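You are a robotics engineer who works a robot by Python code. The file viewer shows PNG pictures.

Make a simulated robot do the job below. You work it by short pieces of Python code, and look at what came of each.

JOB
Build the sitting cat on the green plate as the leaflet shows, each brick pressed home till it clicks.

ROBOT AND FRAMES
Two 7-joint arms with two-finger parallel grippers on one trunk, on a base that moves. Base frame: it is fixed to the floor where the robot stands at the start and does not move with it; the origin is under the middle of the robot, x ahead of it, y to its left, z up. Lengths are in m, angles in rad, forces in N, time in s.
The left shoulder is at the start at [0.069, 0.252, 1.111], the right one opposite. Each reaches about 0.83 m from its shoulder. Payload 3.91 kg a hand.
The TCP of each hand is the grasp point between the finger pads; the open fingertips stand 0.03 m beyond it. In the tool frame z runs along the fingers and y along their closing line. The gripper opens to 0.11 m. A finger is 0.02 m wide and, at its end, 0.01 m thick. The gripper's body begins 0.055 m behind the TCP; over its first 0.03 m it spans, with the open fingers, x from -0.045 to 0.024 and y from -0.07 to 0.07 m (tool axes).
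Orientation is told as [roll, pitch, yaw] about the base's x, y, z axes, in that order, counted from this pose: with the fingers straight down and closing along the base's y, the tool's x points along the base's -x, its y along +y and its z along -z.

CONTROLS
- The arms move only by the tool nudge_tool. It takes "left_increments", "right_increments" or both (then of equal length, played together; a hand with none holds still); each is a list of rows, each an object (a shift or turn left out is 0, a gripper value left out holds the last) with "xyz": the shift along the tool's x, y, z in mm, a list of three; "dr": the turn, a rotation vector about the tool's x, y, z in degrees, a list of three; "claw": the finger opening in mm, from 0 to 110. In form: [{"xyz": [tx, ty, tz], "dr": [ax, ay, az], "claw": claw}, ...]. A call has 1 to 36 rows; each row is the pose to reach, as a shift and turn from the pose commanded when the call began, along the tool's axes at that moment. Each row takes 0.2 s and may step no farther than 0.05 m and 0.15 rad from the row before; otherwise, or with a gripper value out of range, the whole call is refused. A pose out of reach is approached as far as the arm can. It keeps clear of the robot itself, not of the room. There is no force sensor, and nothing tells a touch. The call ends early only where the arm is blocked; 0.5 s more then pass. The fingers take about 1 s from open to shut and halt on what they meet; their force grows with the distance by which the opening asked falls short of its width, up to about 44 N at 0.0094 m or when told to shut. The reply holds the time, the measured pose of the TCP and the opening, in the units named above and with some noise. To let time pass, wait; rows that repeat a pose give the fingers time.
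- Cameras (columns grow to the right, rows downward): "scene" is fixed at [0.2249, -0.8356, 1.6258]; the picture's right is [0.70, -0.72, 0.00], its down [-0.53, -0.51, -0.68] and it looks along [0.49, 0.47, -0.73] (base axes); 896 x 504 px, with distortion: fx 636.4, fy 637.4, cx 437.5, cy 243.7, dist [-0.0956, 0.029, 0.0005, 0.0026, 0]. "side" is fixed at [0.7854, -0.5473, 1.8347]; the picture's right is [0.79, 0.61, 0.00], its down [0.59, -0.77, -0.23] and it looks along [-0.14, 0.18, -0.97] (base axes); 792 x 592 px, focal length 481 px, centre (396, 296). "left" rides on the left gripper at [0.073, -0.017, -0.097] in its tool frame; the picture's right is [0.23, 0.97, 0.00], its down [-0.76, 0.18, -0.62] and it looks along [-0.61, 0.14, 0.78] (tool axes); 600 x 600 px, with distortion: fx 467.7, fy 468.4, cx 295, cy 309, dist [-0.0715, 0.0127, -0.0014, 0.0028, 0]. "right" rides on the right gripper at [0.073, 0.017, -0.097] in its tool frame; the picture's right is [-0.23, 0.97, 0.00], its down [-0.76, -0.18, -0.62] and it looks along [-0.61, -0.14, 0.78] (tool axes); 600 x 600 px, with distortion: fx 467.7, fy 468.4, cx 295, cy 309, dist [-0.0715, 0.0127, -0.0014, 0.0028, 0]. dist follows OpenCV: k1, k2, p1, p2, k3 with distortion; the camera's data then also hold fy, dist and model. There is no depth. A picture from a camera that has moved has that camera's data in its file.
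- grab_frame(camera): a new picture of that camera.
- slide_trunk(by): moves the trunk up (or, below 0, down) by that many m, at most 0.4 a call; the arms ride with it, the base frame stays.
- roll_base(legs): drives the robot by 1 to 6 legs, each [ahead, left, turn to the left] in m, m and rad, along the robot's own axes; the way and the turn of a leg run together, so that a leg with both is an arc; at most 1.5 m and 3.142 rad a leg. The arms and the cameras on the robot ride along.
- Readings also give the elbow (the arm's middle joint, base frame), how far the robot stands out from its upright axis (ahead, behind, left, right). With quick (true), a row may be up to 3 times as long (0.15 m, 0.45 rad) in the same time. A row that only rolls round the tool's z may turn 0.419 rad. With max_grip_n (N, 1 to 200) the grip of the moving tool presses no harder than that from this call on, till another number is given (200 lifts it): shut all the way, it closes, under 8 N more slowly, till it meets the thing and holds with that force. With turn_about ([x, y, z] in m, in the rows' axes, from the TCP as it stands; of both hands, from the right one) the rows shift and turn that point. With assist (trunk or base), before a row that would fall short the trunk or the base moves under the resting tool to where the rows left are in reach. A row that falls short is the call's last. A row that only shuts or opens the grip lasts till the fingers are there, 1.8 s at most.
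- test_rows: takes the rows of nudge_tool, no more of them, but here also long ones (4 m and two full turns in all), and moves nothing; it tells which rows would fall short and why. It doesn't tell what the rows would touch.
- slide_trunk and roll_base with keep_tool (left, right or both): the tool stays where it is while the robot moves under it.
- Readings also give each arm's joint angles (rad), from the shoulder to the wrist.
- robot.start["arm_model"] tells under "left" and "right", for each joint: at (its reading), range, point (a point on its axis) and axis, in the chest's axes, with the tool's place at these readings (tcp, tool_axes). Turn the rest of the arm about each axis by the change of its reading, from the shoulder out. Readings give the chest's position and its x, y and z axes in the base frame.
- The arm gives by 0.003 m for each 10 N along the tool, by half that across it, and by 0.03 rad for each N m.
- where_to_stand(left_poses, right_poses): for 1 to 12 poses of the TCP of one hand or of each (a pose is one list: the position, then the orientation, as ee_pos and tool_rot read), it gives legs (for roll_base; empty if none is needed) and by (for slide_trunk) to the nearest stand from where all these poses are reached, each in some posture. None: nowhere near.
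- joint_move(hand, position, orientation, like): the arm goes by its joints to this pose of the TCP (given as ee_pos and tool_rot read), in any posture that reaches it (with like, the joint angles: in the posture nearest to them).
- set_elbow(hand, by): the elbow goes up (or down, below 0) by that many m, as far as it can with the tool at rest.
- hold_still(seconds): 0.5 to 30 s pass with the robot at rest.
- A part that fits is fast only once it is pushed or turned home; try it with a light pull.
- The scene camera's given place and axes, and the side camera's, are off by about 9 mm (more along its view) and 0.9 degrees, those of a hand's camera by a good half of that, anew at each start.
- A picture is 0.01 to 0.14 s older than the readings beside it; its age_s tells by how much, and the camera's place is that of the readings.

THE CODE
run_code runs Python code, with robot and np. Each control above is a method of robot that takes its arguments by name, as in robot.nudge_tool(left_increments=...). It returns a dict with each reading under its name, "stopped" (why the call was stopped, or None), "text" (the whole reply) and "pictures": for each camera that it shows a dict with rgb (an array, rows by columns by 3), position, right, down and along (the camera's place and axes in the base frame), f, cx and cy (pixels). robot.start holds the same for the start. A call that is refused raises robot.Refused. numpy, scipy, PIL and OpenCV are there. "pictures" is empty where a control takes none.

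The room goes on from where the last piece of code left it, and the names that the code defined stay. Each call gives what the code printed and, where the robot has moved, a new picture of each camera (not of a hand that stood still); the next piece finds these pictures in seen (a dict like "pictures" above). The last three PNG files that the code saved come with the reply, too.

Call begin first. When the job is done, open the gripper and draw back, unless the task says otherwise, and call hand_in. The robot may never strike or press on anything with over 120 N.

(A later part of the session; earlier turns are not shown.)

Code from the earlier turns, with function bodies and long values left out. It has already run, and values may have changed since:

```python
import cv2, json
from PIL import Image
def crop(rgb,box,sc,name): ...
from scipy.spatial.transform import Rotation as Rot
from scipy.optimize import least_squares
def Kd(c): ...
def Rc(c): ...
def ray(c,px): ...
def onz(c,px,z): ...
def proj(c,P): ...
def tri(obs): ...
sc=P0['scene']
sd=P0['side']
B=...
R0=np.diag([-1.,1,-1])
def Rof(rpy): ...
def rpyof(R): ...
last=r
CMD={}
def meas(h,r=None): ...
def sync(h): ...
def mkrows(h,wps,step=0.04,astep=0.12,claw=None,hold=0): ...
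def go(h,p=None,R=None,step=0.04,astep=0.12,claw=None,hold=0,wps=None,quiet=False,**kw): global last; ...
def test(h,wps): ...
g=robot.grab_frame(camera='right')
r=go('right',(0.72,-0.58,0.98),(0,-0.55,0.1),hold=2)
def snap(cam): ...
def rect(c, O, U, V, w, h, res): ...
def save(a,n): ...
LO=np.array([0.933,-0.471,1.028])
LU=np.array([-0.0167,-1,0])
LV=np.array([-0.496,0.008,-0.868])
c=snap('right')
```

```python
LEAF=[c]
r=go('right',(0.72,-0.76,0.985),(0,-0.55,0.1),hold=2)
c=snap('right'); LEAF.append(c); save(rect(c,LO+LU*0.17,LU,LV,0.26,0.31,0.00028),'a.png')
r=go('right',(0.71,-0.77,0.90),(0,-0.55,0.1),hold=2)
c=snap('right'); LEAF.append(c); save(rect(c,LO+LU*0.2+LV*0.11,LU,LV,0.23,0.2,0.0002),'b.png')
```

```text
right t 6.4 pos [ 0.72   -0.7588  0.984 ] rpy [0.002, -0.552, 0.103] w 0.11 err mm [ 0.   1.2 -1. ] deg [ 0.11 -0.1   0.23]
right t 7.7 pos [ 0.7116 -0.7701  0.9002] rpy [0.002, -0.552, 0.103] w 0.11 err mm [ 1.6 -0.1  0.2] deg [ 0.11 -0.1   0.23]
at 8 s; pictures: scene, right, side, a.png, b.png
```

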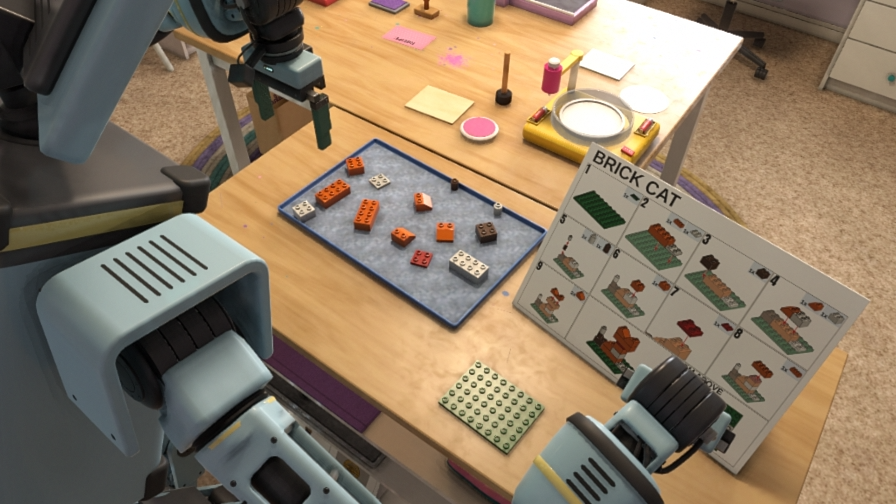

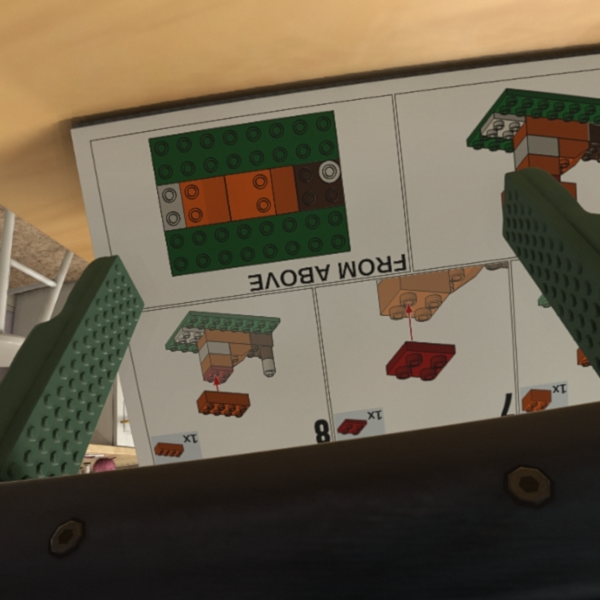

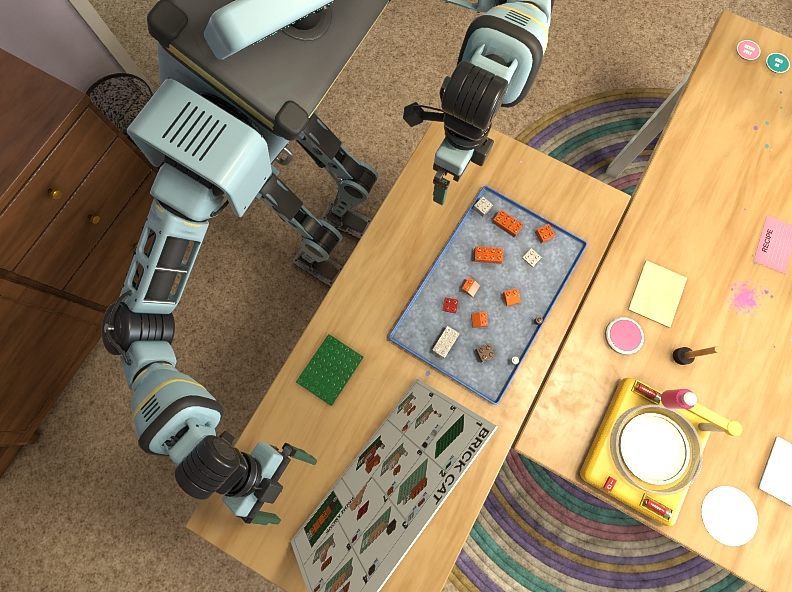

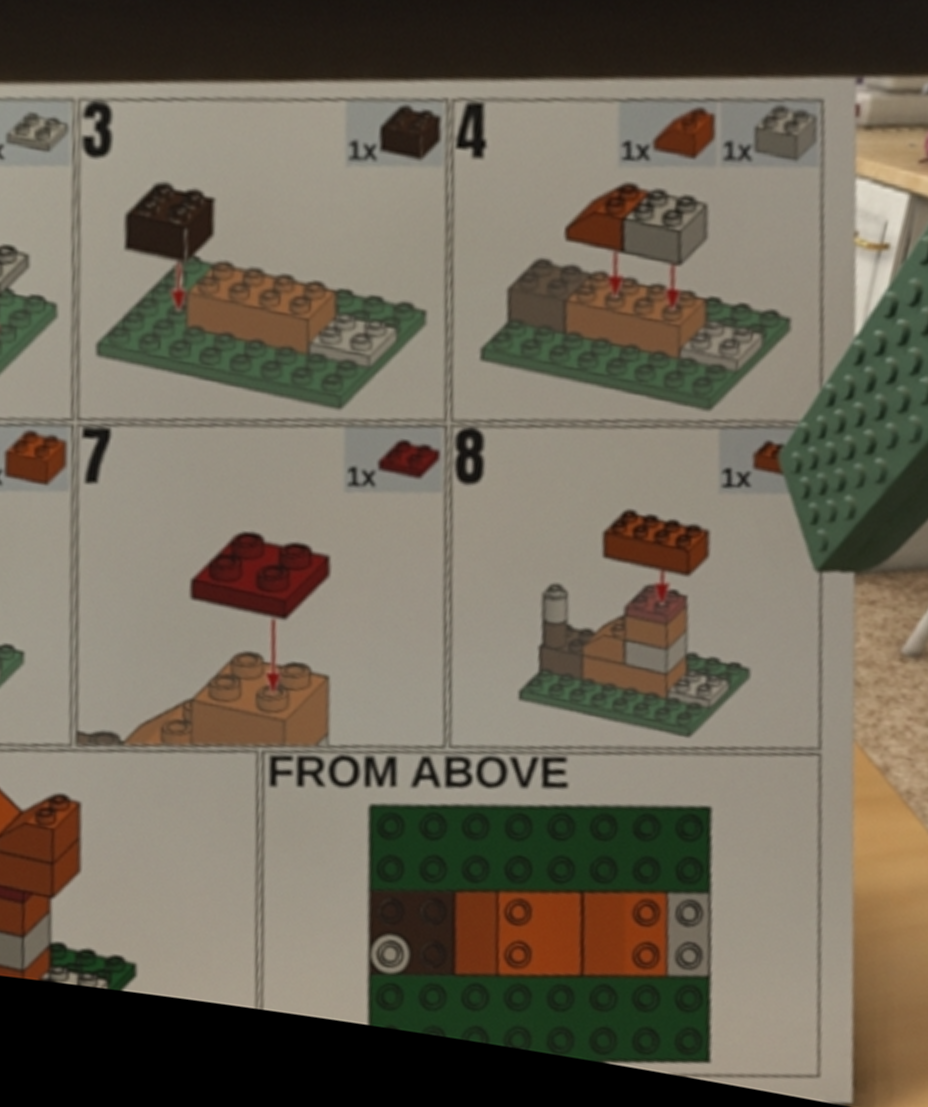

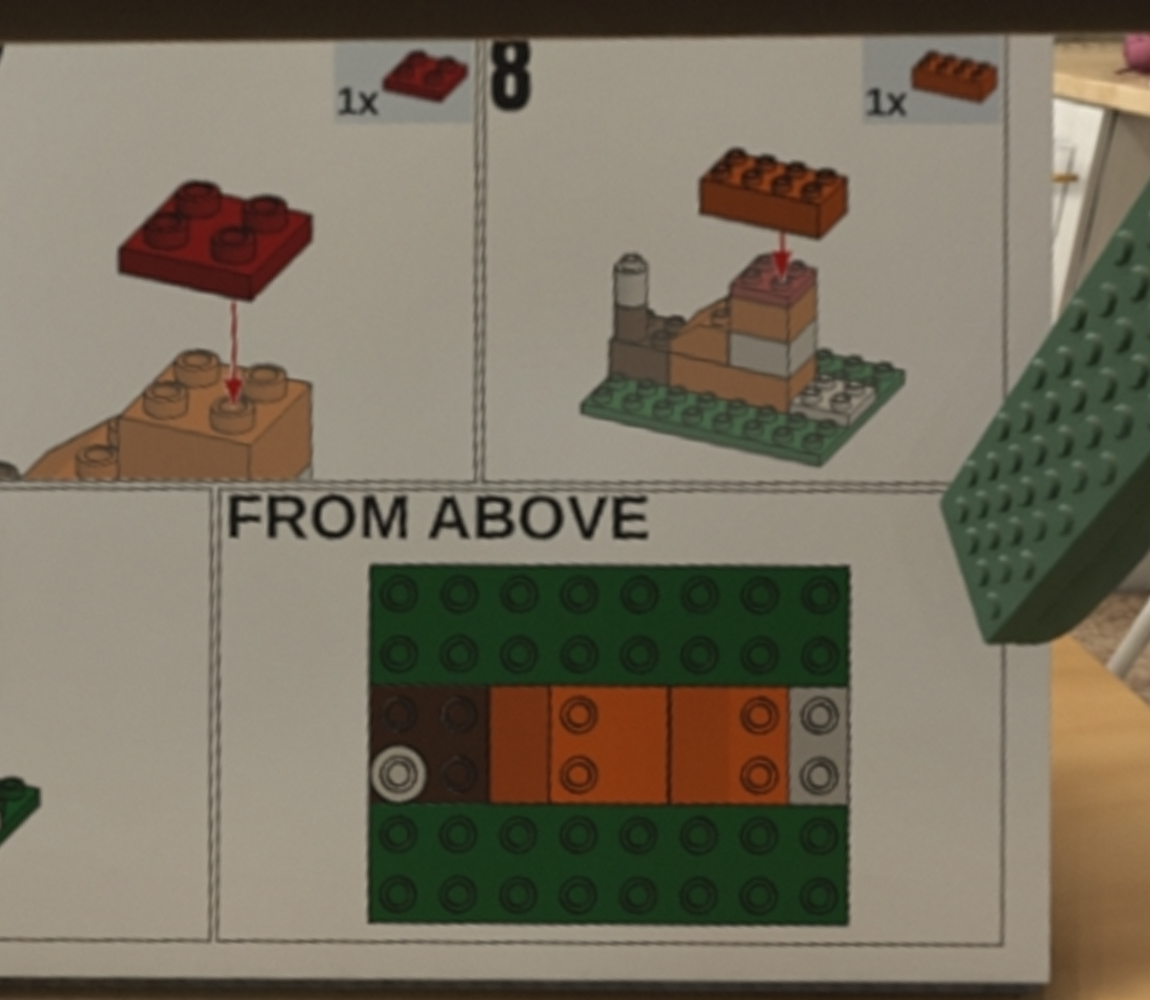

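```python
r=go('right',(0.66,-0.70,0.93),(0,-0.3,0.1))
r=go('right',(0.635,-0.57,0.87),(0,0,0.07),hold=2)
print(r['right_joint angles'], r['right_elbow'], r['chest position'])
for yw in [1.64,-1.5]:
    print(yw,test('right',[((0.62,-0.57,0.87),(0,0,yw/2)),((0.62,-0.57,0.87),(0,0,yw)),((0.62,-0.57,0.80),(0,0,yw)),((0.62,-0.57,0.95),(0,0,yw))]))
for k,(a,b) in B.items():
    P=tri([(sc,a),(sd,b)])[0]
    print(k,test('right',[((P[0],P[1],0.87),(0,0,0.5)),((P[0],P[1],0.795),(0,0,0.5))]))
```

```text
right t 8.8 pos [ 0.6604 -0.7012  0.931 ] rpy [-0.003, -0.304, 0.099] w 0.11 err mm [ 0.4 -1.2  1. ] deg [-0.14 -0.24 -0.11]
right t 10.4 pos [ 0.6345 -0.5723  0.8705] rpy [-0.001, -0.001, 0.067] w 0.11 err mm [-0.5 -2.3  0.5] deg [-0.05 -0.06 -0.17]
[0.539, 1.288, -0.002, 2.065, 1.333, -1.731, 0.548] [0.3711, -0.7236, 1.0187] [0.2411, -0.1634, 1.1204]
1.64 every row is in reach
-1.5 every row is in reach
w22 right hand would fall short: row 1, 2 (row 1: the arm would meet the other arm; short by 0.192 m and 0.157 rad; another posture of the arm reaches the last pose; with assist the robot looks for a place from which the rows are in reach)
o24a right hand would fall short: row 1, 2 (row 1: the arm would meet the other arm; short by 0.046 m and 0.035 rad; another posture of the arm reaches the last pose; with assist the robot looks for a place from which the rows are in reach)
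o22 right hand would fall short: row 1, 2 (row 1: the arm would meet the other arm; short by 0.039 m and 0.035 rad; the last pose is in reach with the trunk moved by -0.3 m; with assist the robot looks for a place from which the rows are in reach)
wp every row is in reach
o24b every row is in reach
s1 every row is in reach
s2 every row is in reach
s3 every row is in reach
red every row is in reach
w24 every row is in reach
br22 every row is in reach
br1 right hand would fall short: row 1, 2 (row 1: the arm is stretched; short by 0.022 m and 0.017 rad; the last pose is in reach with the trunk moved by -0.1 m; with assist the robot looks for a place from which the rows are in reach)
w1 right hand would fall short: row 2 (row 2: the arm is stretched; short by 0.066 m and 0.0 rad; the last pose is in reach with the trunk moved by -0.05 m; with assist the robot looks for a place from which the rows are in reach)
at 10 s; pictures: scene, right, side
```

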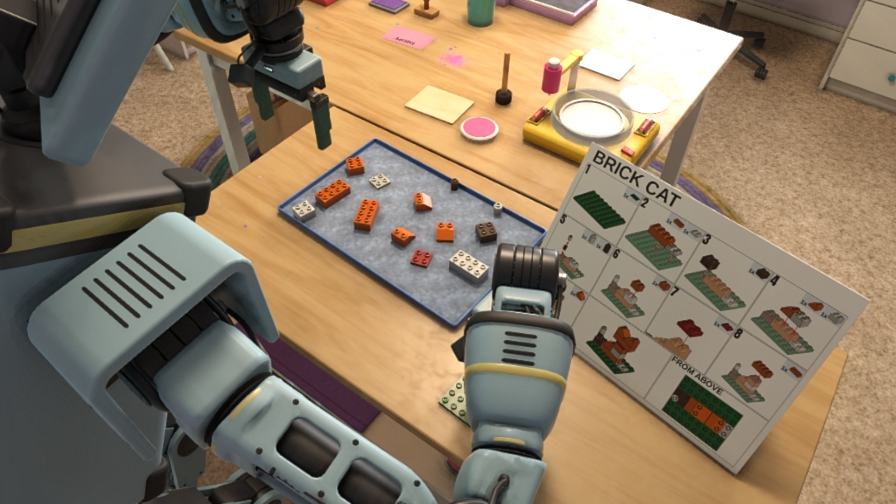

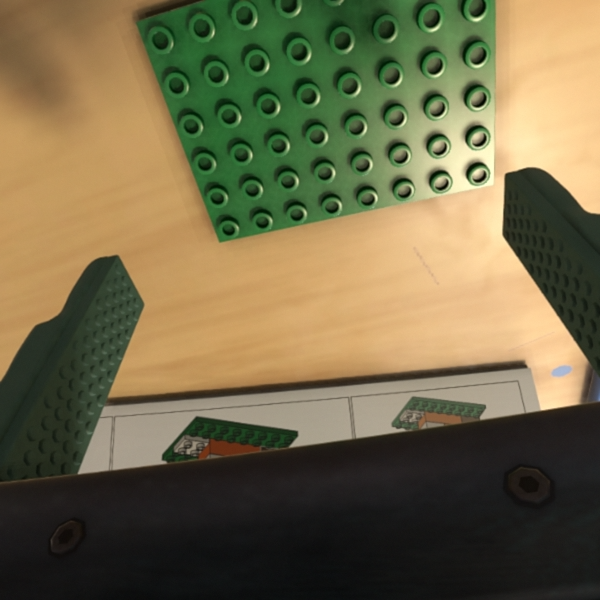

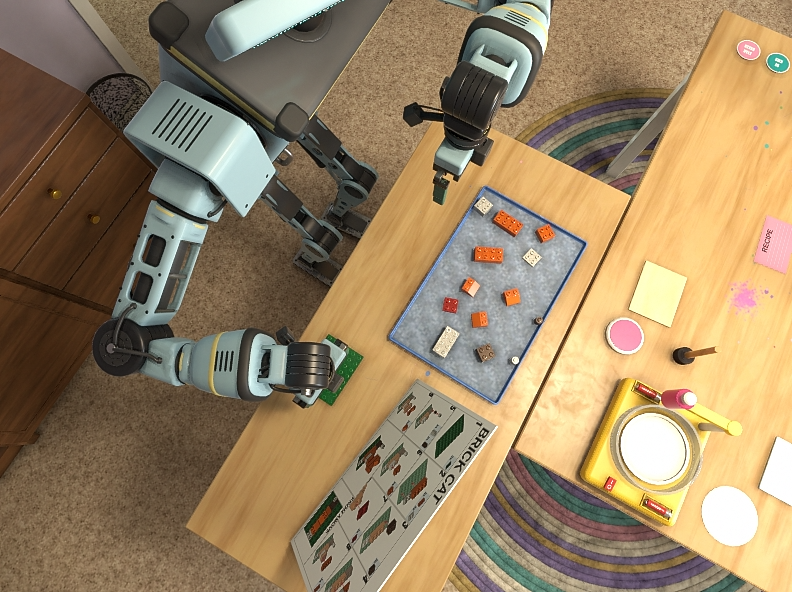

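```python
print(test('left',[((0.52,0.22,1.08),(0,0,0.14))]))
r=go('left',(0.52,0.22,1.08),(0,0,0.14))
import time
t=time.time()
cs=[snap('right') for i in range(8)]
print(time.time()-t)
print(np.array([c['position'] for c in cs])); print(np.array([c['along'] for c in cs]))
for i in range(4):
    r=robot.hold_still(seconds=0.5); print(r['time_s'],r['right_ee_pos'],r['right_tool_rot'],r['right_joint angles'],r['chest position'])
crop(cs[0]['rgb'],(120,0,520,260),3,'a.png')
```

```text
every row is in reach
left t 12.8 pos [0.5194 0.221  1.08  ] rpy [-0.002, 0.0, 0.14] w 0.1101 err mm [-0.6  1.   0. ] deg [-0.11 -0.02 -0.  ]
9.23522162437439
[[ 0.5605 -0.5586  0.9691]
 [ 0.5605 -0.5586  0.9691]
 [ 0.5605 -0.5586  0.9691]
 [ 0.5605 -0.5586  0.9691]
 [ 0.5605 -0.5586  0.9691]
 [ 0.5605 -0.5586  0.9691]
 [ 0.5605 -0.5586  0.9691]
 [ 0.5605 -0.5586  0.9691]]
[[ 0.6171 -0.1009 -0.7804]
 [ 0.6171 -0.1009 -0.7804]
 [ 0.6171 -0.1009 -0.7804]
 [ 0.6171 -0.1009 -0.7804]
 [ 0.6171 -0.1009 -0.7804]
 [ 0.6171 -0.1009 -0.7804]
 [ 0.6171 -0.1009 -0.7804]
 [ 0.6171 -0.1009 -0.7804]]
13.3 [0.6346, -0.5725, 0.8704] [0.0, -0.001, 0.067] [0.536, 1.29, -0.012, 2.061, 1.33, -1.721, 0.546] [0.2406, -0.1647, 1.1218]
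13.8 [0.6346, -0.5725, 0.8704] [0.0, -0.001, 0.067] [0.536, 1.29, -0.01, 2.061, 1.33, -1.721, 0.546] [0.2406, -0.1646, 1.1218]
14.3 [0.6345, -0.5725, 0.8704] [0.0, -0.001, 0.067] [0.536, 1.29, -0.01, 2.061, 1.33, -1.721, 0.546] [0.2405, -0.1646, 1.1218]
14.8 [0.6345, -0.5725, 0.8704] [0.0, -0.001, 0.067] [0.536, 1.29, -0.01, 2.061, 1.33, -1.721, 0.546] [0.2405, -0.1646, 1.1218]
at 15 s; pictures: scene, left, side, a.png
```

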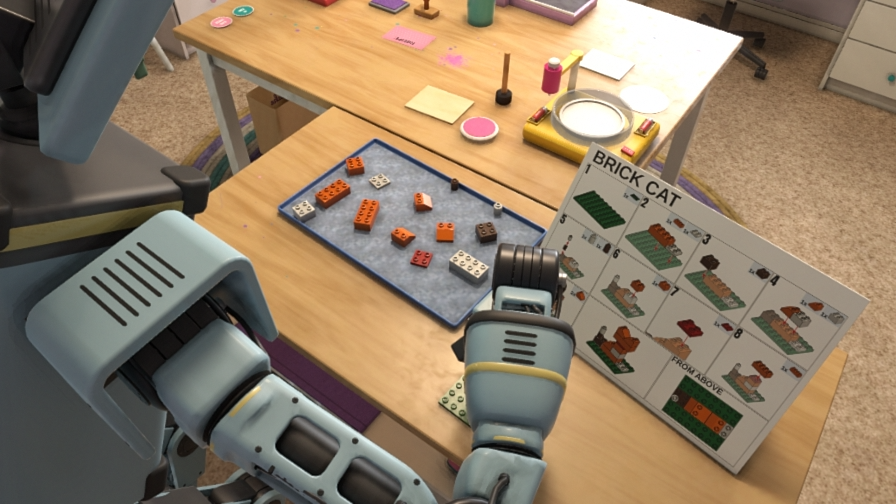

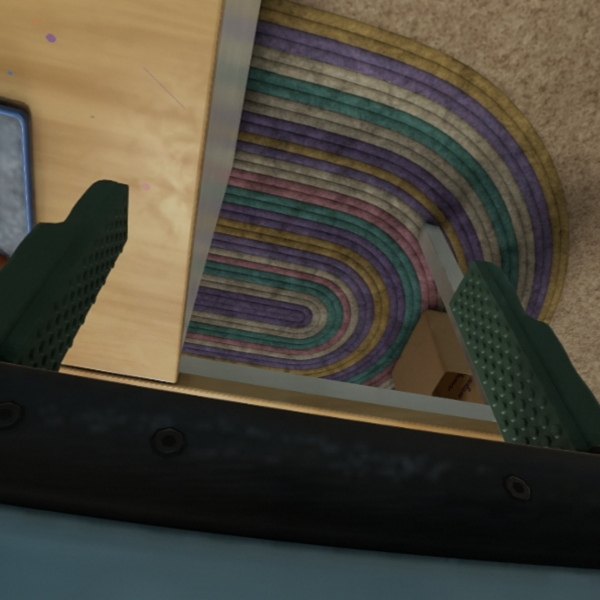

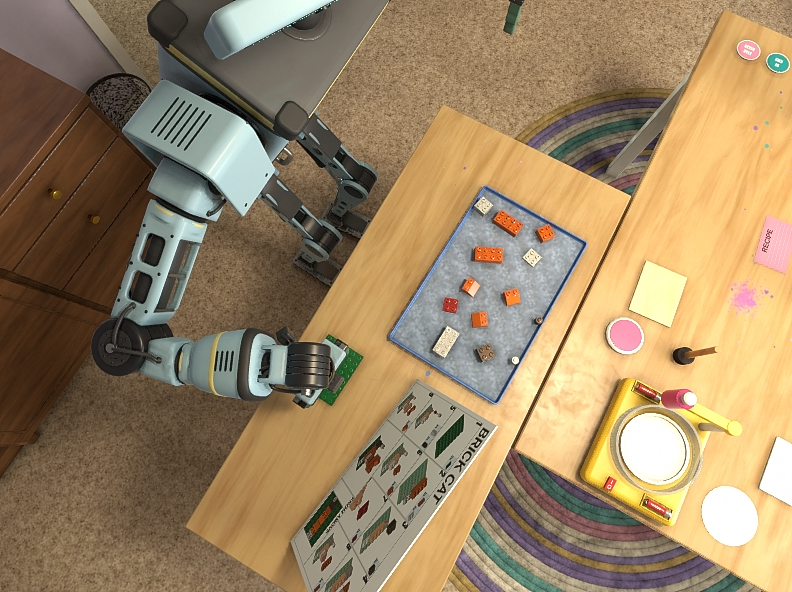

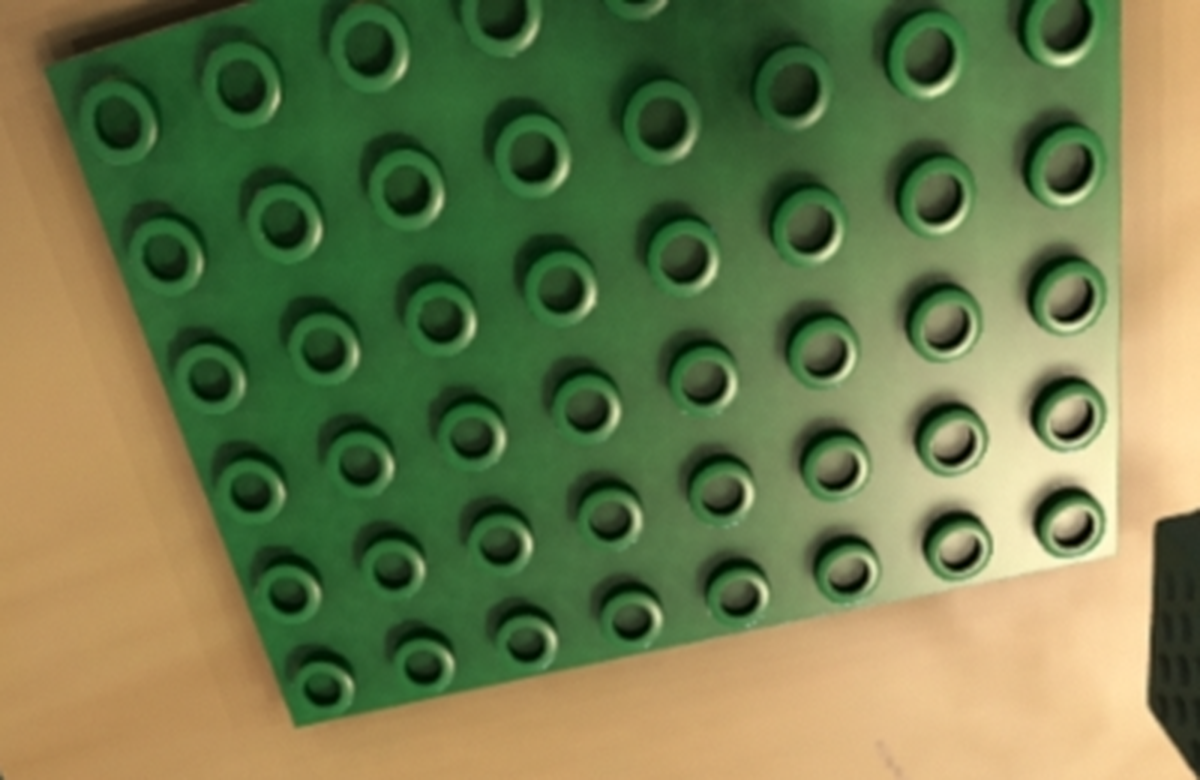

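```python
# nominal camera-in-tool from the picture data
def view(h='right'):
    global last
    last=robot.hold_still(seconds=0.5)
    c=snap(h); c=dict(c); c['p'],c['R']=meas(h); c['w']=last[h+'_grip_width']; c['q']=last[h+'_joint angles']
    return c
CAL=[]
PC=np.array([0.62,-0.565,0.765])
def lookpose(yaw,z,pitch=0,roll=0,fw=0.0):
    R=Rot.from_euler('z',yaw).as_matrix()@Rof((roll,pitch,0))
    p=PC-R[:,2]*(z-PC[2])+R[:,0]*fw
    return p,R
for a in [(0.07,0.86,0,0,0.015),(0.07,0.9,0.3,0,0.03),(0.8,0.86,0,0,0.015),(1.64,0.86,0,0,0.015),(1.64,0.83,0,0,0.005),(1.64,0.92,0,0,0.03),(1.64,0.87,0,0.3,0.015),(1.64,0.87,0.3,0,0.015)]:
    p,R=lookpose(*a); go('right',p,R); CAL.append(view())
save(np.vstack([np.hstack([c['rgb'][:450] for c in CAL[i:i+4]]) for i in (0,4)])[::1,::1],'a.png')
```

```text
right t 15.5 pos [ 0.605  -0.5658  0.8594] rpy [0.0, -0.003, 0.067] w 0.11 err mm [-0.   0.2 -0.6] deg [ 0.01 -0.17 -0.17]
right t 17.1 pos [ 0.6305 -0.5652  0.904 ] rpy [0.003, 0.3, 0.071] w 0.11 err mm [-0.7 -1.   1.2] deg [0.16 0.01 0.01]
right t 19.5 pos [ 0.6094 -0.576   0.8602] rpy [0.001, -0.003, 0.801] w 0.11 err mm [-0.1 -0.2  0.2] deg [ 0.16 -0.08  0.06]
right t 21.8 pos [ 0.6214 -0.5803  0.8611] rpy [-0.005, -0.001, 1.641] w 0.11 err mm [ 0.4 -0.3  1.1] deg [ 0.08 -0.28  0.06]
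right t 22.9 pos [ 0.6209 -0.5703  0.8302] rpy [-0.004, 0.001, 1.638] w 0.11 err mm [ 0.6 -0.3  0.2] deg [-0.04 -0.23 -0.11]
right t 24.4 pos [ 0.6219 -0.5945  0.921 ] rpy [-0.003, 0.001, 1.64] w 0.11 err mm [-0.2  0.4  1. ] deg [-0.05 -0.18  0.  ]
right t 25.9 pos [ 0.6523 -0.5781  0.8649] rpy [0.299, -0.002, 1.641] w 0.11 err mm [ 0.3 -0.3 -0.4] deg [ 0.12 -0.05  0.06]
right t 27.6 pos [ 0.6181 -0.5497  0.8705] rpy [-0.004, 0.302, 1.635] w 0.11 err mm [-0.7 -1.4  0.8] deg [-0.1  -0.23 -0.22]
at 28 s; pictures: scene, right, side
```

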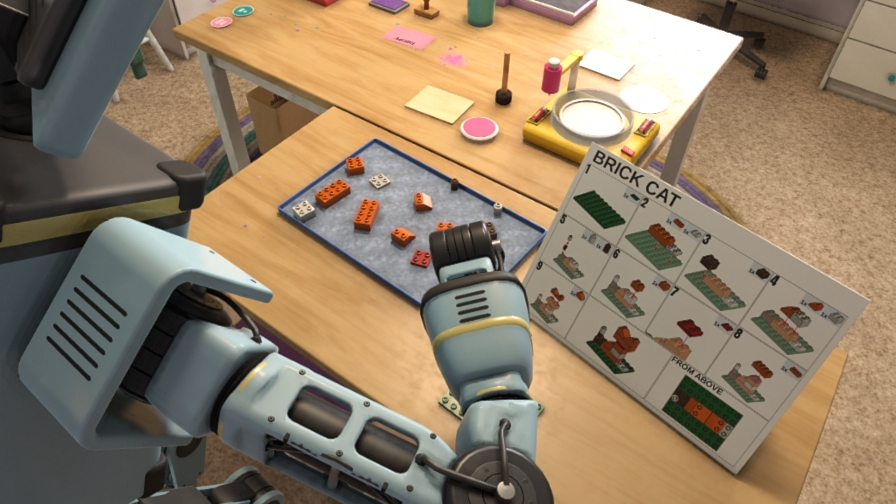

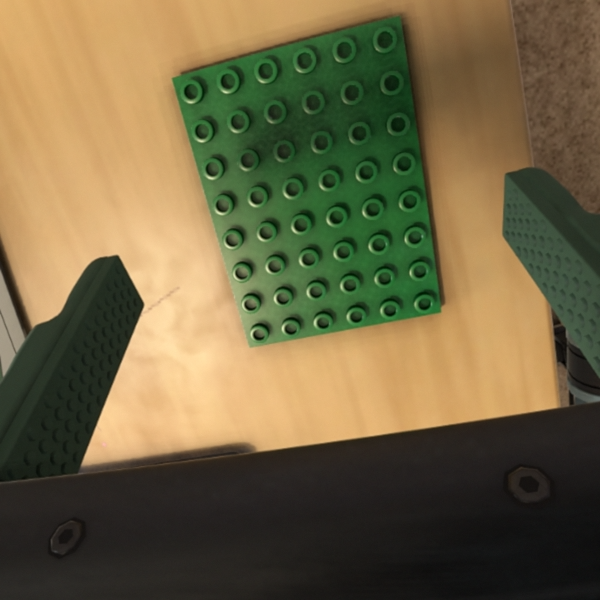

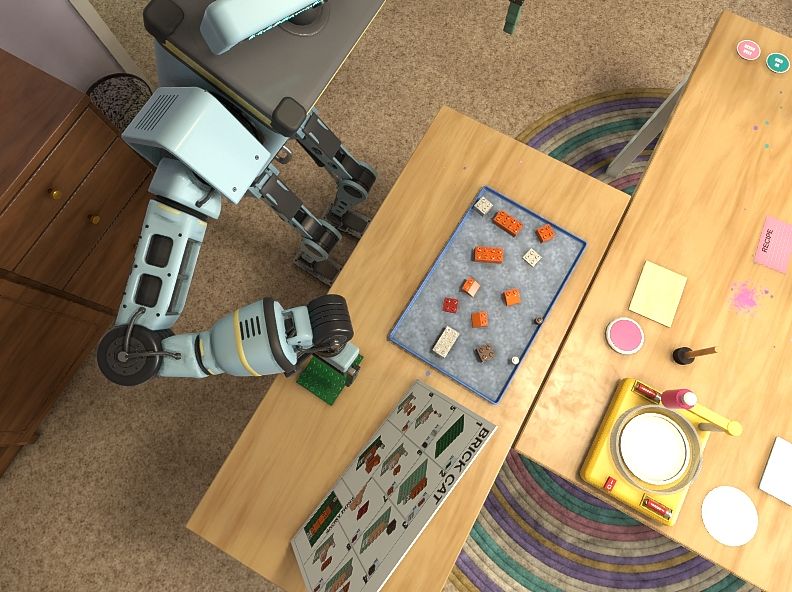

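```python
for a in [(0.8,0.88,0,0,0.02),(-0.7,0.86,0,0,0.015),(-1.5,0.86,0,0,0.015),(-1.5,0.9,0,0,0.03)]:
    p,R=lookpose(*a); go('right',p,R); CAL.append(view()); print(last['right_joint angles'])
m=np.vstack([np.hstack([c['rgb'][:450] for c in CAL[i:i+4]]) for i in (0,4,8)])
save(cv2.resize(m,None,fx=0.5,fy=0.5,interpolation=cv2.INTER_AREA),'a.png')
```

```text
right t 30.1 pos [ 0.6067 -0.5802  0.8803] rpy [-0.003, -0.006, 0.795] w 0.11 err mm [ 0.6 -0.9  0.3] deg [ 0.13 -0.36 -0.29]
[0.958, 1.67, -0.689, 2.143, 1.524, -1.333, -0.136]
right t 33.6 pos [ 0.6095 -0.5547  0.8606] rpy [0.002, -0.001, -0.704] w 0.11 err mm [1.  0.6 0.6] deg [ 0.05 -0.12 -0.23]
[0.92, 1.569, -0.661, 2.161, 1.438, -1.377, 1.442]
right t 35.8 pos [ 0.6187 -0.5509  0.8592] rpy [-0.003, 0.002, -1.501] w 0.11 err mm [-0.2 -0.9 -0.8] deg [ 0.1   0.18 -0.06]
[0.925, 1.508, -0.627, 2.131, 1.421, -1.438, 2.238]
right t 37.1 pos [ 0.6183 -0.5353  0.8995] rpy [-0.001, 0.001, -1.497] w 0.11 err mm [ 0.4 -0.2 -0.5] deg [0.05 0.06 0.17]
[0.998, 1.484, -0.562, 2.173, 1.48, -1.569, 2.281]
at 38 s; pictures: scene, right, side, a.png
```

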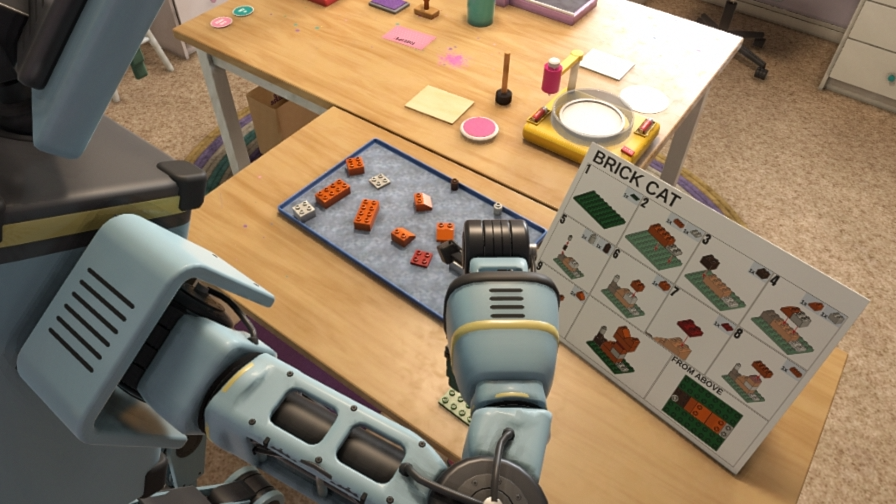

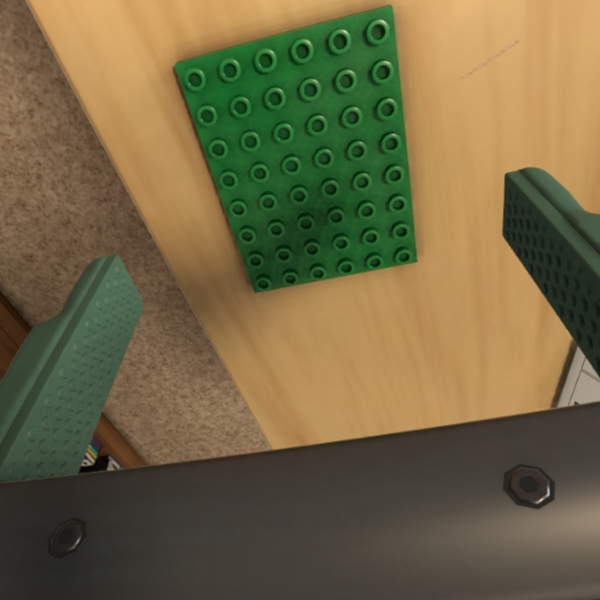

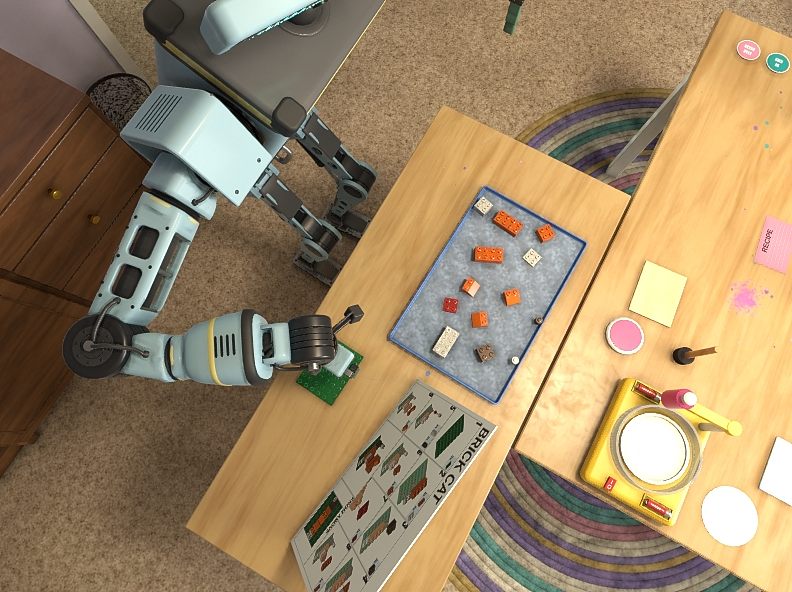

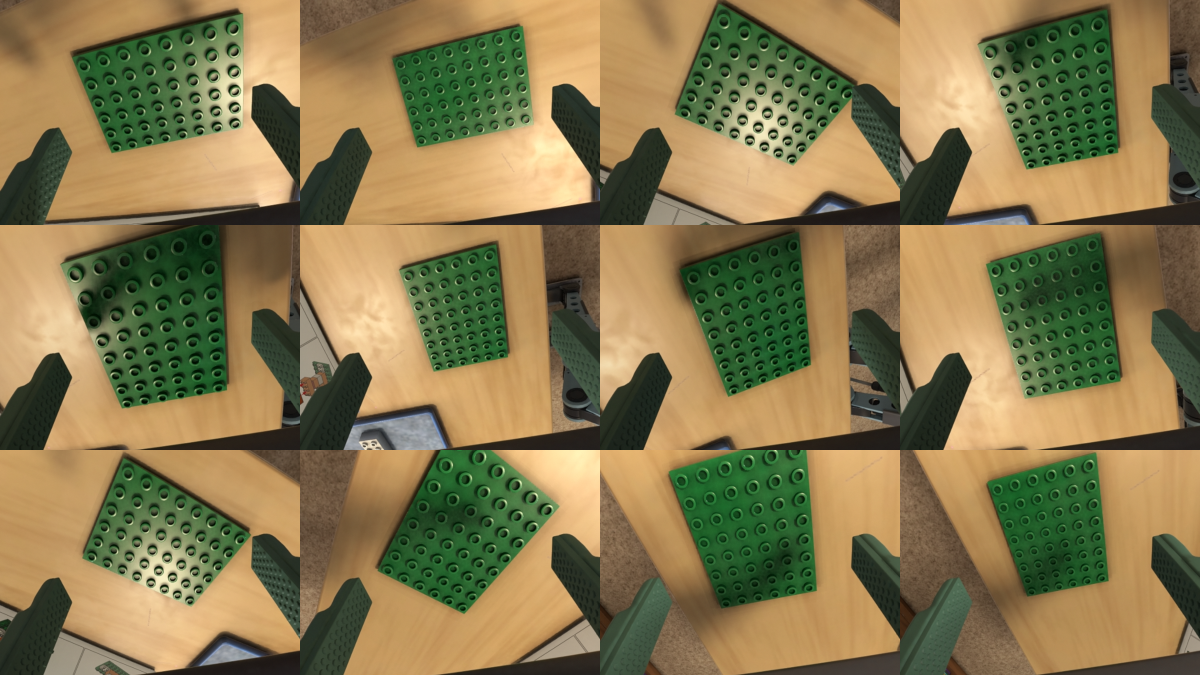

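```python
from scipy.ndimage import map_coordinates, gaussian_filter
c=CAL[0]
tn=np.mean([c['R'].T@(c['position']-c['p']) for c in CAL],0)
Rn=Rot.from_matrix([c['R'].T@Rc(c) for c in CAL]).mean().as_matrix()
print(tn,Rn.T)
# finer tool pose from the picture's camera axes (4 decimals)
def toolR(c): return Rc(c)@Rn.T
KR,DR=Kd(CAL[0])
def pcam(Q,K=KR,d=DR):
    x=Q[...,0]/Q[...,2]; y=Q[...,1]/Q[...,2]; r2=x*x+y*y
    k=1+d[0]*r2+d[1]*r2*r2
    xd=x*k+2*d[2]*x*y+d[3]*(r2+2*x*x); yd=y*k+d[2]*(r2+2*y*y)+2*d[3]*x*y
    return np.stack([K[0,0]*xd+K[0,2],K[1,1]*yd+K[1,2]],-1)
def campose(c,he):
    Rt=toolR(c); return c['p']+Rt@(tn+he[:3]), Rt@Rn@Rot.from_rotvec(he[3:6]).as_matrix()
def pw(c,he,P):
    o,R=campose(c,he); return pcam((P-o)@R)
def Rz(a): return Rot.from_euler('z',a).as_matrix()
cor={'A':(-.064,-.048,0),'B':(.064,-.048,0),'C':(.064,.048,0),'D':(-.064,.048,0)}
obs={0:dict(A=(480,24),B=(144,108),C=(224,306),D=(486,254)),7:dict(B=(402,17),C=(174,79),D=(249,347),A=(440,312)),11:dict(A=(177,66),D=(391,6),C=(416,262),B=(255,292)),2:dict(B=(244,6),A=(512,166),D=(386,330),C=(152,224))}
def f(x):
    out=[]
    for i,o in obs.items():
        P=np.array([cor[k] for k in o])@Rz(x[9]).T+x[6:9]
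        out+=list((pw(CAL[i],x[:6],P)-np.array(list(o.values()))).ravel())
    return np.r_[out,x[:3]/0.005,x[3:6]/0.01]
s=least_squares(f,np.r_[np.zeros(6),0.62,-0.565,0.765,-1.5],x_scale=0.01); X=s.x; print(X,f(X).round(1))
def studring(cx,cy,z,r,n=24):
    a=np.arange(n)*2*np.pi/n
    return np.c_[cx+r*np.cos(a),cy+r*np.sin(a),np.full(n,z)]
def overlay(rgb,polys,box=None,sc=3,name='a.png',col=(255,0,255)):
    if box is None:
        al=np.vstack(polys); box=(max(0,int(al[:,0].min())-25),max(0,int(al[:,1].min())-25),min(rgb.shape[1],int(al[:,0].max())+25),min(rgb.shape[0],int(al[:,1].max())+25))
    im=cv2.resize(rgb[box[1]:box[3],box[0]:box[2]],None,fx=sc,fy=sc,interpolation=cv2.INTER_CUBIC).copy()
    for p in polys:
        q=((p-np.array(box[:2])+0.5)*sc-0.5)
        for a in q: cv2.circle(im,(int(round(a[0]*16)),int(round(a[1]*16))),14,col,-1,cv2.LINE_AA,4)
    if name: save(im,name)
    return im
c=CAL[4]
pl=[pw(c,X[:6],studring((i-3.5)*.016,(j-2.5)*.016,0.0034,r)@Rz(X[9]).T+X[6:9]) for i in range(8) for j in range(6) for r in (0.0048,)]
_=overlay(c['rgb'],pl,sc=2.6)
```

```text
[ 0.0729  0.0175 -0.0978] [[-0.2268  0.974   0.0006]
 [-0.7615 -0.1769 -0.6236]
 [-0.6072 -0.1419  0.7818]]
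[-0.0106 -0.0087  0.0048  0.0386  0.0064  0.0093  0.6196 -0.5571  0.7626 -1.5013] [ 1.4 -0.8  1.8  1.3 -1.2 -2.1 -2.4 -2.1 -2.1  1.   3.  -0.4  2.8 -0.9  2.7 -2.6 -0.5 -2.5  0.1  0.3  0.6 -0.8 -0.6  1.7 -4.2 -0.8  1.8  7.4 -0.8 -0.8 -1.8
  1.5 -2.1 -1.7  1.   3.9  0.6  0.9]
at 38 s; pictures: a.png
```

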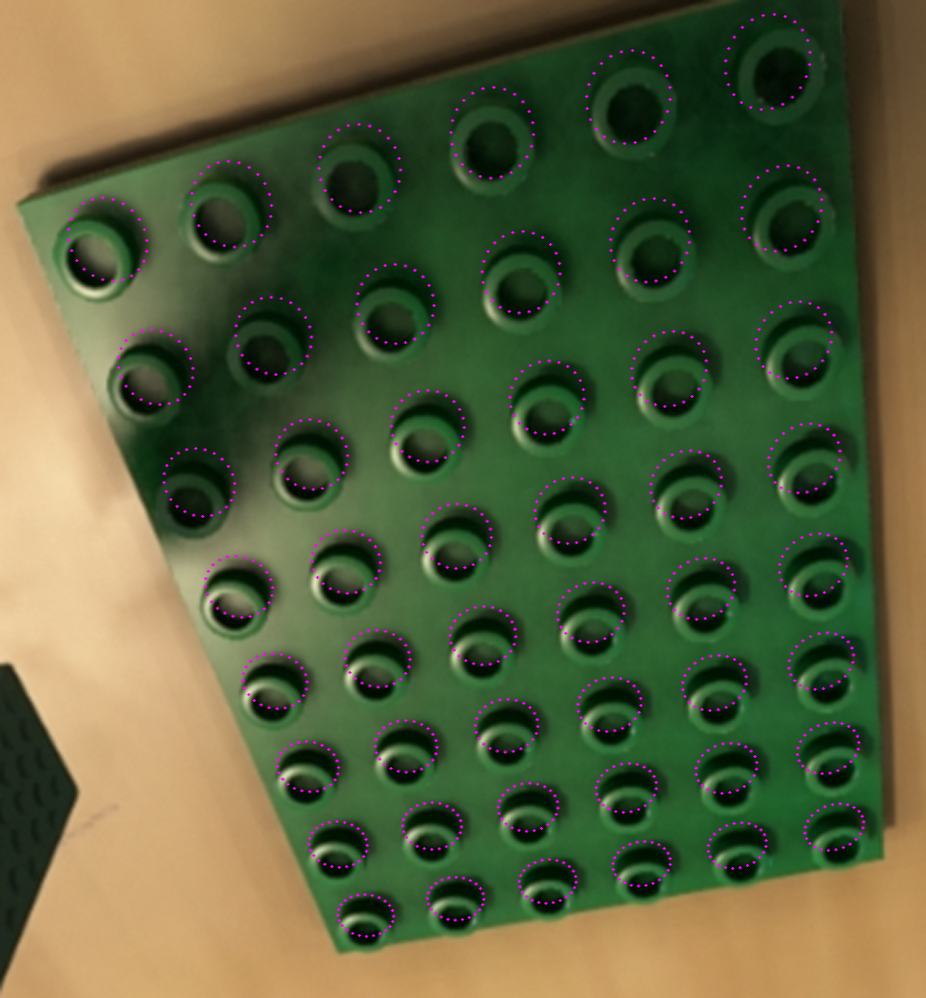

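```python
def seg(a,b,ds=0.001,trim=0.0008):
    a=np.array(a,float);b=np.array(b,float);L=np.linalg.norm(b-a);n=max(2,int(L/ds))
    t=np.linspace(trim/L,1-trim/L,n)[:,None]
    return a+(b-a)*t, np.tile((b-a)/L,(n,1))
def circ(cx,cy,z,r,n=20):
    a=(np.arange(n)+0.5)*2*np.pi/n
    return np.c_[cx+r*np.cos(a),cy+r*np.sin(a),np.full(n,z)], np.c_[-np.sin(a),np.cos(a),np.zeros(n)]
def cat(L): return np.vstack([a for a,b in L]),np.vstack([b for a,b in L])
def prep(c,sig=0.7):
    k='_g%g'%sig
    if k not in c:
        im=np.sqrt(c['rgb'].astype('f4')/255+0.02)
        c[k]=np.stack([gaussian_filter(im[...,i],sig) for i in range(3)],-1)
    return c[k]
def search(c,uv,nrm,rad,sig=0.7,bias=None):
    im=prep(c,sig); s=np.arange(-rad-0.5,rad+0.51,0.25)
    pts=uv[:,None,:]+nrm[:,None,:]*s[None,:,None]
    tang=np.c_[-nrm[:,1],nrm[:,0]]
    prof=0
    for o in (-0.8,0,0.8):
        q=pts+tang[:,None,:]*o
        prof=prof+np.stack([map_coordinates(im[...,i],[q[...,1],q[...,0]],order=1,mode='nearest') for i in range(3)],-1)/3
    g=np.linalg.norm(prof[:,4:]-prof[:,:-4],axis=-1); ss=s[2:-2]
    gw=g*np.exp(-0.5*(ss/(bias or rad*1.2))**2)
    ismax=np.zeros_like(g,bool); ismax[:,1:-1]=(g[:,1:-1]>=g[:,2:])&(g[:,1:-1]>=g[:,:-2])
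    k=np.argmax(gw*ismax,1); ok=ismax[np.arange(len(k)),k]; k=np.clip(k,1,len(ss)-2); ii=np.arange(len(k))
    a,b,d=g[ii,k-1],g[ii,k],g[ii,k+1]
    off=ss[k]+0.25*np.clip(0.5*(a-d)/np.minimum(a-2*b+d,-1e-9),-1,1)
    return off,b*ok
def inview(uv):
    return (uv[:,0]>4)&(uv[:,0]<595)&(uv[:,1]>4)&(uv[:,1]<478-uv[:,0]*0.135-4)
FM=np.zeros((600,600),np.uint8)
cv2.fillPoly(FM,[np.array([(0,372),(30,322),(55,310),(90,255),(122,250),(150,305),(85,475),(0,490)]),np.array([(498,170),(540,160),(600,200),(600,390),(497,237)])],1)
def fmask(uv):
    u=np.clip(uv.round().astype(int),0,599); return FM[u[:,1],u[:,0]]==0
def edgeobs(c,pf,P,T,rad,valid=None,thr=0.015,sig=0.7):
    uv=pf(P); t=pf(P+T*1e-4)-uv; t/=np.linalg.norm(t,axis=1,keepdims=True)+1e-12; n=np.c_[t[:,1],-t[:,0]]
    m=inview(uv)
    if valid is not None: m&=valid(uv)
    idx=np.where(m)[0]
    off,g=search(c,uv[idx],n[idx],rad,sig)
    k=g>thr; idx=idx[k]
    return idx,uv[idx]+n[idx]*off[k,None],n[idx],np.clip(g[k]/0.06,0,1)**0.5
def pnp(c,x,P,T,rads,valid=None,fs=0.5):
    for rad in rads:
        pf=lambda Q,x=x: pcam(Q@Rot.from_rotvec(x[3:]).as_matrix().T+x[:3])
        idx,tg,n,w=edgeobs(c,pf,P,T,rad,valid,sig=0.7 if rad<5 else 1.5)
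        f=lambda y:((pcam(P[idx]@Rot.from_rotvec(y[3:]).as_matrix().T+y[:3])-tg)*n).sum(1)*w
        s=least_squares(f,x,loss='cauchy',f_scale=max(fs,rad/5),x_scale=[.001]*3+[.01]*3); x=s.x
    return x,np.median(np.abs(s.fun)),len(idx)
cs4=[np.array(cor[k]) for k in 'ABCD']
OUT=cat([seg(cs4[i],cs4[(i+1)%4]) for i in range(4)])
PN=[]
for c in CAL:
    o,R=campose(c,X[:6]); x=np.r_[R.T@(X[6:9]-o),Rot.from_matrix(R.T@Rz(X[9])).as_rotvec()]
    x,e,n=pnp(c,x,*OUT,[12,8,5,3,2],fmask); PN.append(x); print(x,round(e,2),n)
def pfx(x): return lambda Q: pcam(Q@Rot.from_rotvec(x[3:]).as_matrix().T+x[:3])
i=4
pl=[pfx(PN[i])(studring((a-3.5)*.016,(j-2.5)*.016,0.0034,r)) for a in range(8) for j in range(6) for r in (0.0048,)]+[pfx(PN[i])(OUT[0][::3])]
_=overlay(CAL[i]['rgb'],pl,sc=2.6)
```

```text
[ 0.0165 -0.0521  0.1961 -0.3063 -2.9952 -0.9131] 0.42 333
[ 0.0185 -0.0656  0.2346 -0.3596 -3.0573 -0.5526] 0.24 396
[ 0.013  -0.0453  0.1962 -0.6923  2.738   0.9678] 0.16 400
[ 0.0112 -0.0449  0.2018 -1.6743  2.1034  0.6613] 0.23 350
[ 0.0094 -0.0332  0.1706 -1.6639  2.0887  0.6711] 0.36 329
[ 0.0158 -0.0716  0.2585 -1.6872  2.1221  0.6381] 0.29 366
[ 0.0095 -0.0493  0.2073 -1.4492  2.0566  0.3315] 0.19 421
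[ 0.0092 -0.0481  0.2055 -1.8264  2.2726  0.4944] 0.12 391
[ 0.0143 -0.0541  0.2147 -0.6954  2.7349  0.9794] 0.19 407
[ 0.009  -0.0522  0.1897 -1.283  -2.3217 -0.8   ] 0.12 350
[ 0.0045 -0.0528  0.1909 -1.9975 -1.5766 -0.5624] 0.2 384
[ 0.0069 -0.0663  0.2299 -1.9984 -1.5787 -0.563 ] 0.19 435
at 38 s; pictures: a.png
```

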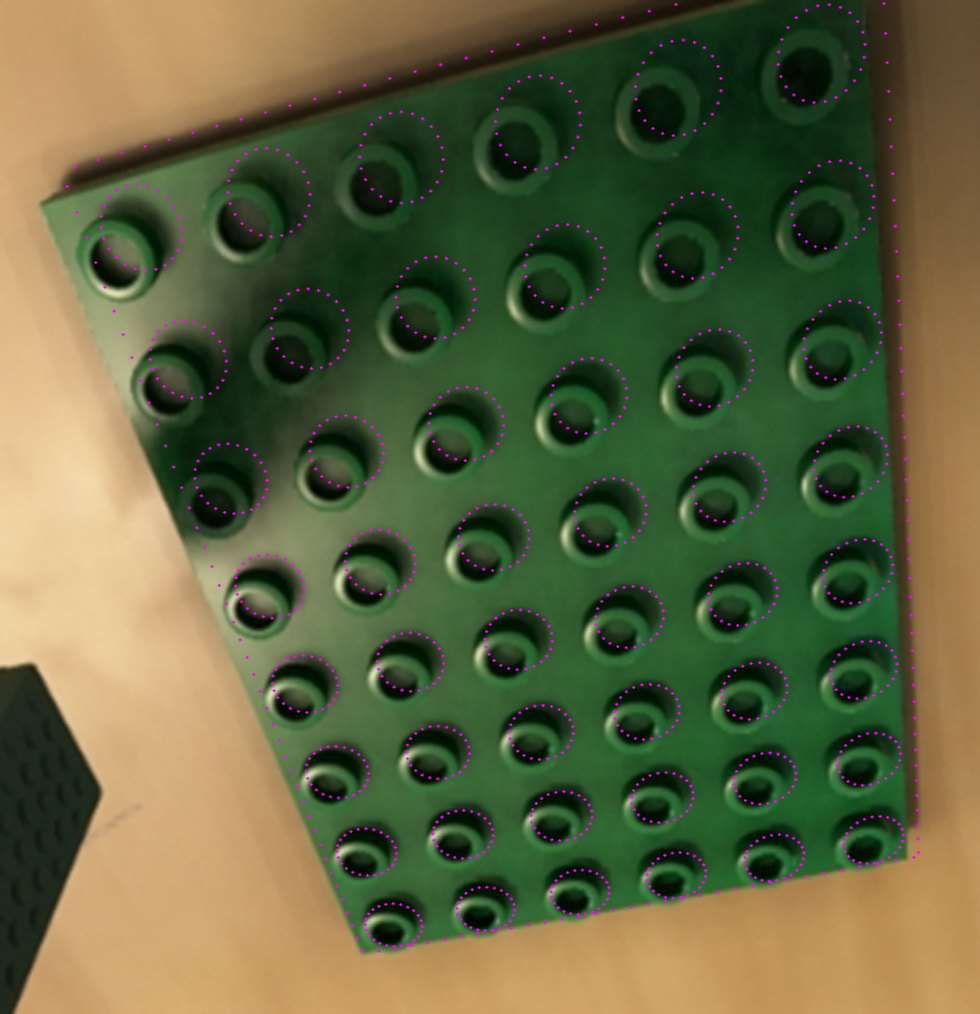

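```python
def chroma(c):
    a=c['rgb'].astype('f4'); g=np.clip((a[...,1]-a[...,0])/255*4+0.1,-0.1,0.35)
    return {'rgb':np.repeat(((g+0.1)/0.45*200+30)[...,None],3,-1).astype('u1')}
PN=[]
for c in CAL:
    o,R=campose(c,X[:6]); x=np.r_[R.T@(X[6:9]-o),Rot.from_matrix(R.T@Rz(X[9])).as_rotvec()]
    x,e,n=pnp(chroma(c),x,*OUT,[12,8,5,3,2],fmask); x,e,n=pnp(c,x,*OUT,[2,1.5],fmask); PN.append(x); print(x,round(e,2),n)
i=4
pl=[pfx(PN[i])(studring((a-3.5)*.016,(j-2.5)*.016,0.0034,r)) for a in range(8) for j in range(6) for r in (0.0048,)]+[pfx(PN[i])(OUT[0][::3])]
_=overlay(CAL[i]['rgb'],pl,sc=2.6)
i=0
pl=[pfx(PN[i])(studring((a-3.5)*.016,(j-2.5)*.016,0.0034,r)) for a in range(8) for j in range(6) for r in (0.0048,)]+[pfx(PN[i])(OUT[0][::3])]
_=overlay(CAL[i]['rgb'],pl,sc=2.6,name='b.png')
```

```text
[ 0.015  -0.0498  0.1959 -0.3392 -2.8763 -1.0101] 0.11 424
[ 0.0175 -0.0636  0.2365 -0.316  -2.9672 -0.5587] 0.14 448
[ 0.0142 -0.0455  0.1981 -0.686   2.7336  0.9426] 0.11 389
[ 0.0089 -0.0425  0.2012 -1.6383  2.0794  0.7187] 0.19 408
[ 0.0074 -0.0314  0.171  -1.6368  2.0787  0.7207] 0.2 409
[ 0.0134 -0.0683  0.2586 -1.6325  2.0752  0.7159] 0.12 429
[ 0.0096 -0.0486  0.2093 -1.4622  2.0596  0.3589] 0.17 424
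[ 0.0088 -0.0481  0.2077 -1.831   2.276   0.4931] 0.14 448
[ 0.0155 -0.0544  0.2169 -0.69    2.735   0.9471] 0.16 407
[ 0.0109 -0.053   0.1923 -1.3018 -2.3671 -0.8265] 0.07 398
[ 0.005  -0.0538  0.1924 -2.0095 -1.5915 -0.5461] 0.14 388
[ 0.0076 -0.0676  0.2322 -2.0134 -1.5951 -0.5359] 0.19 442
at 38 s; pictures: a.png, b.png
```

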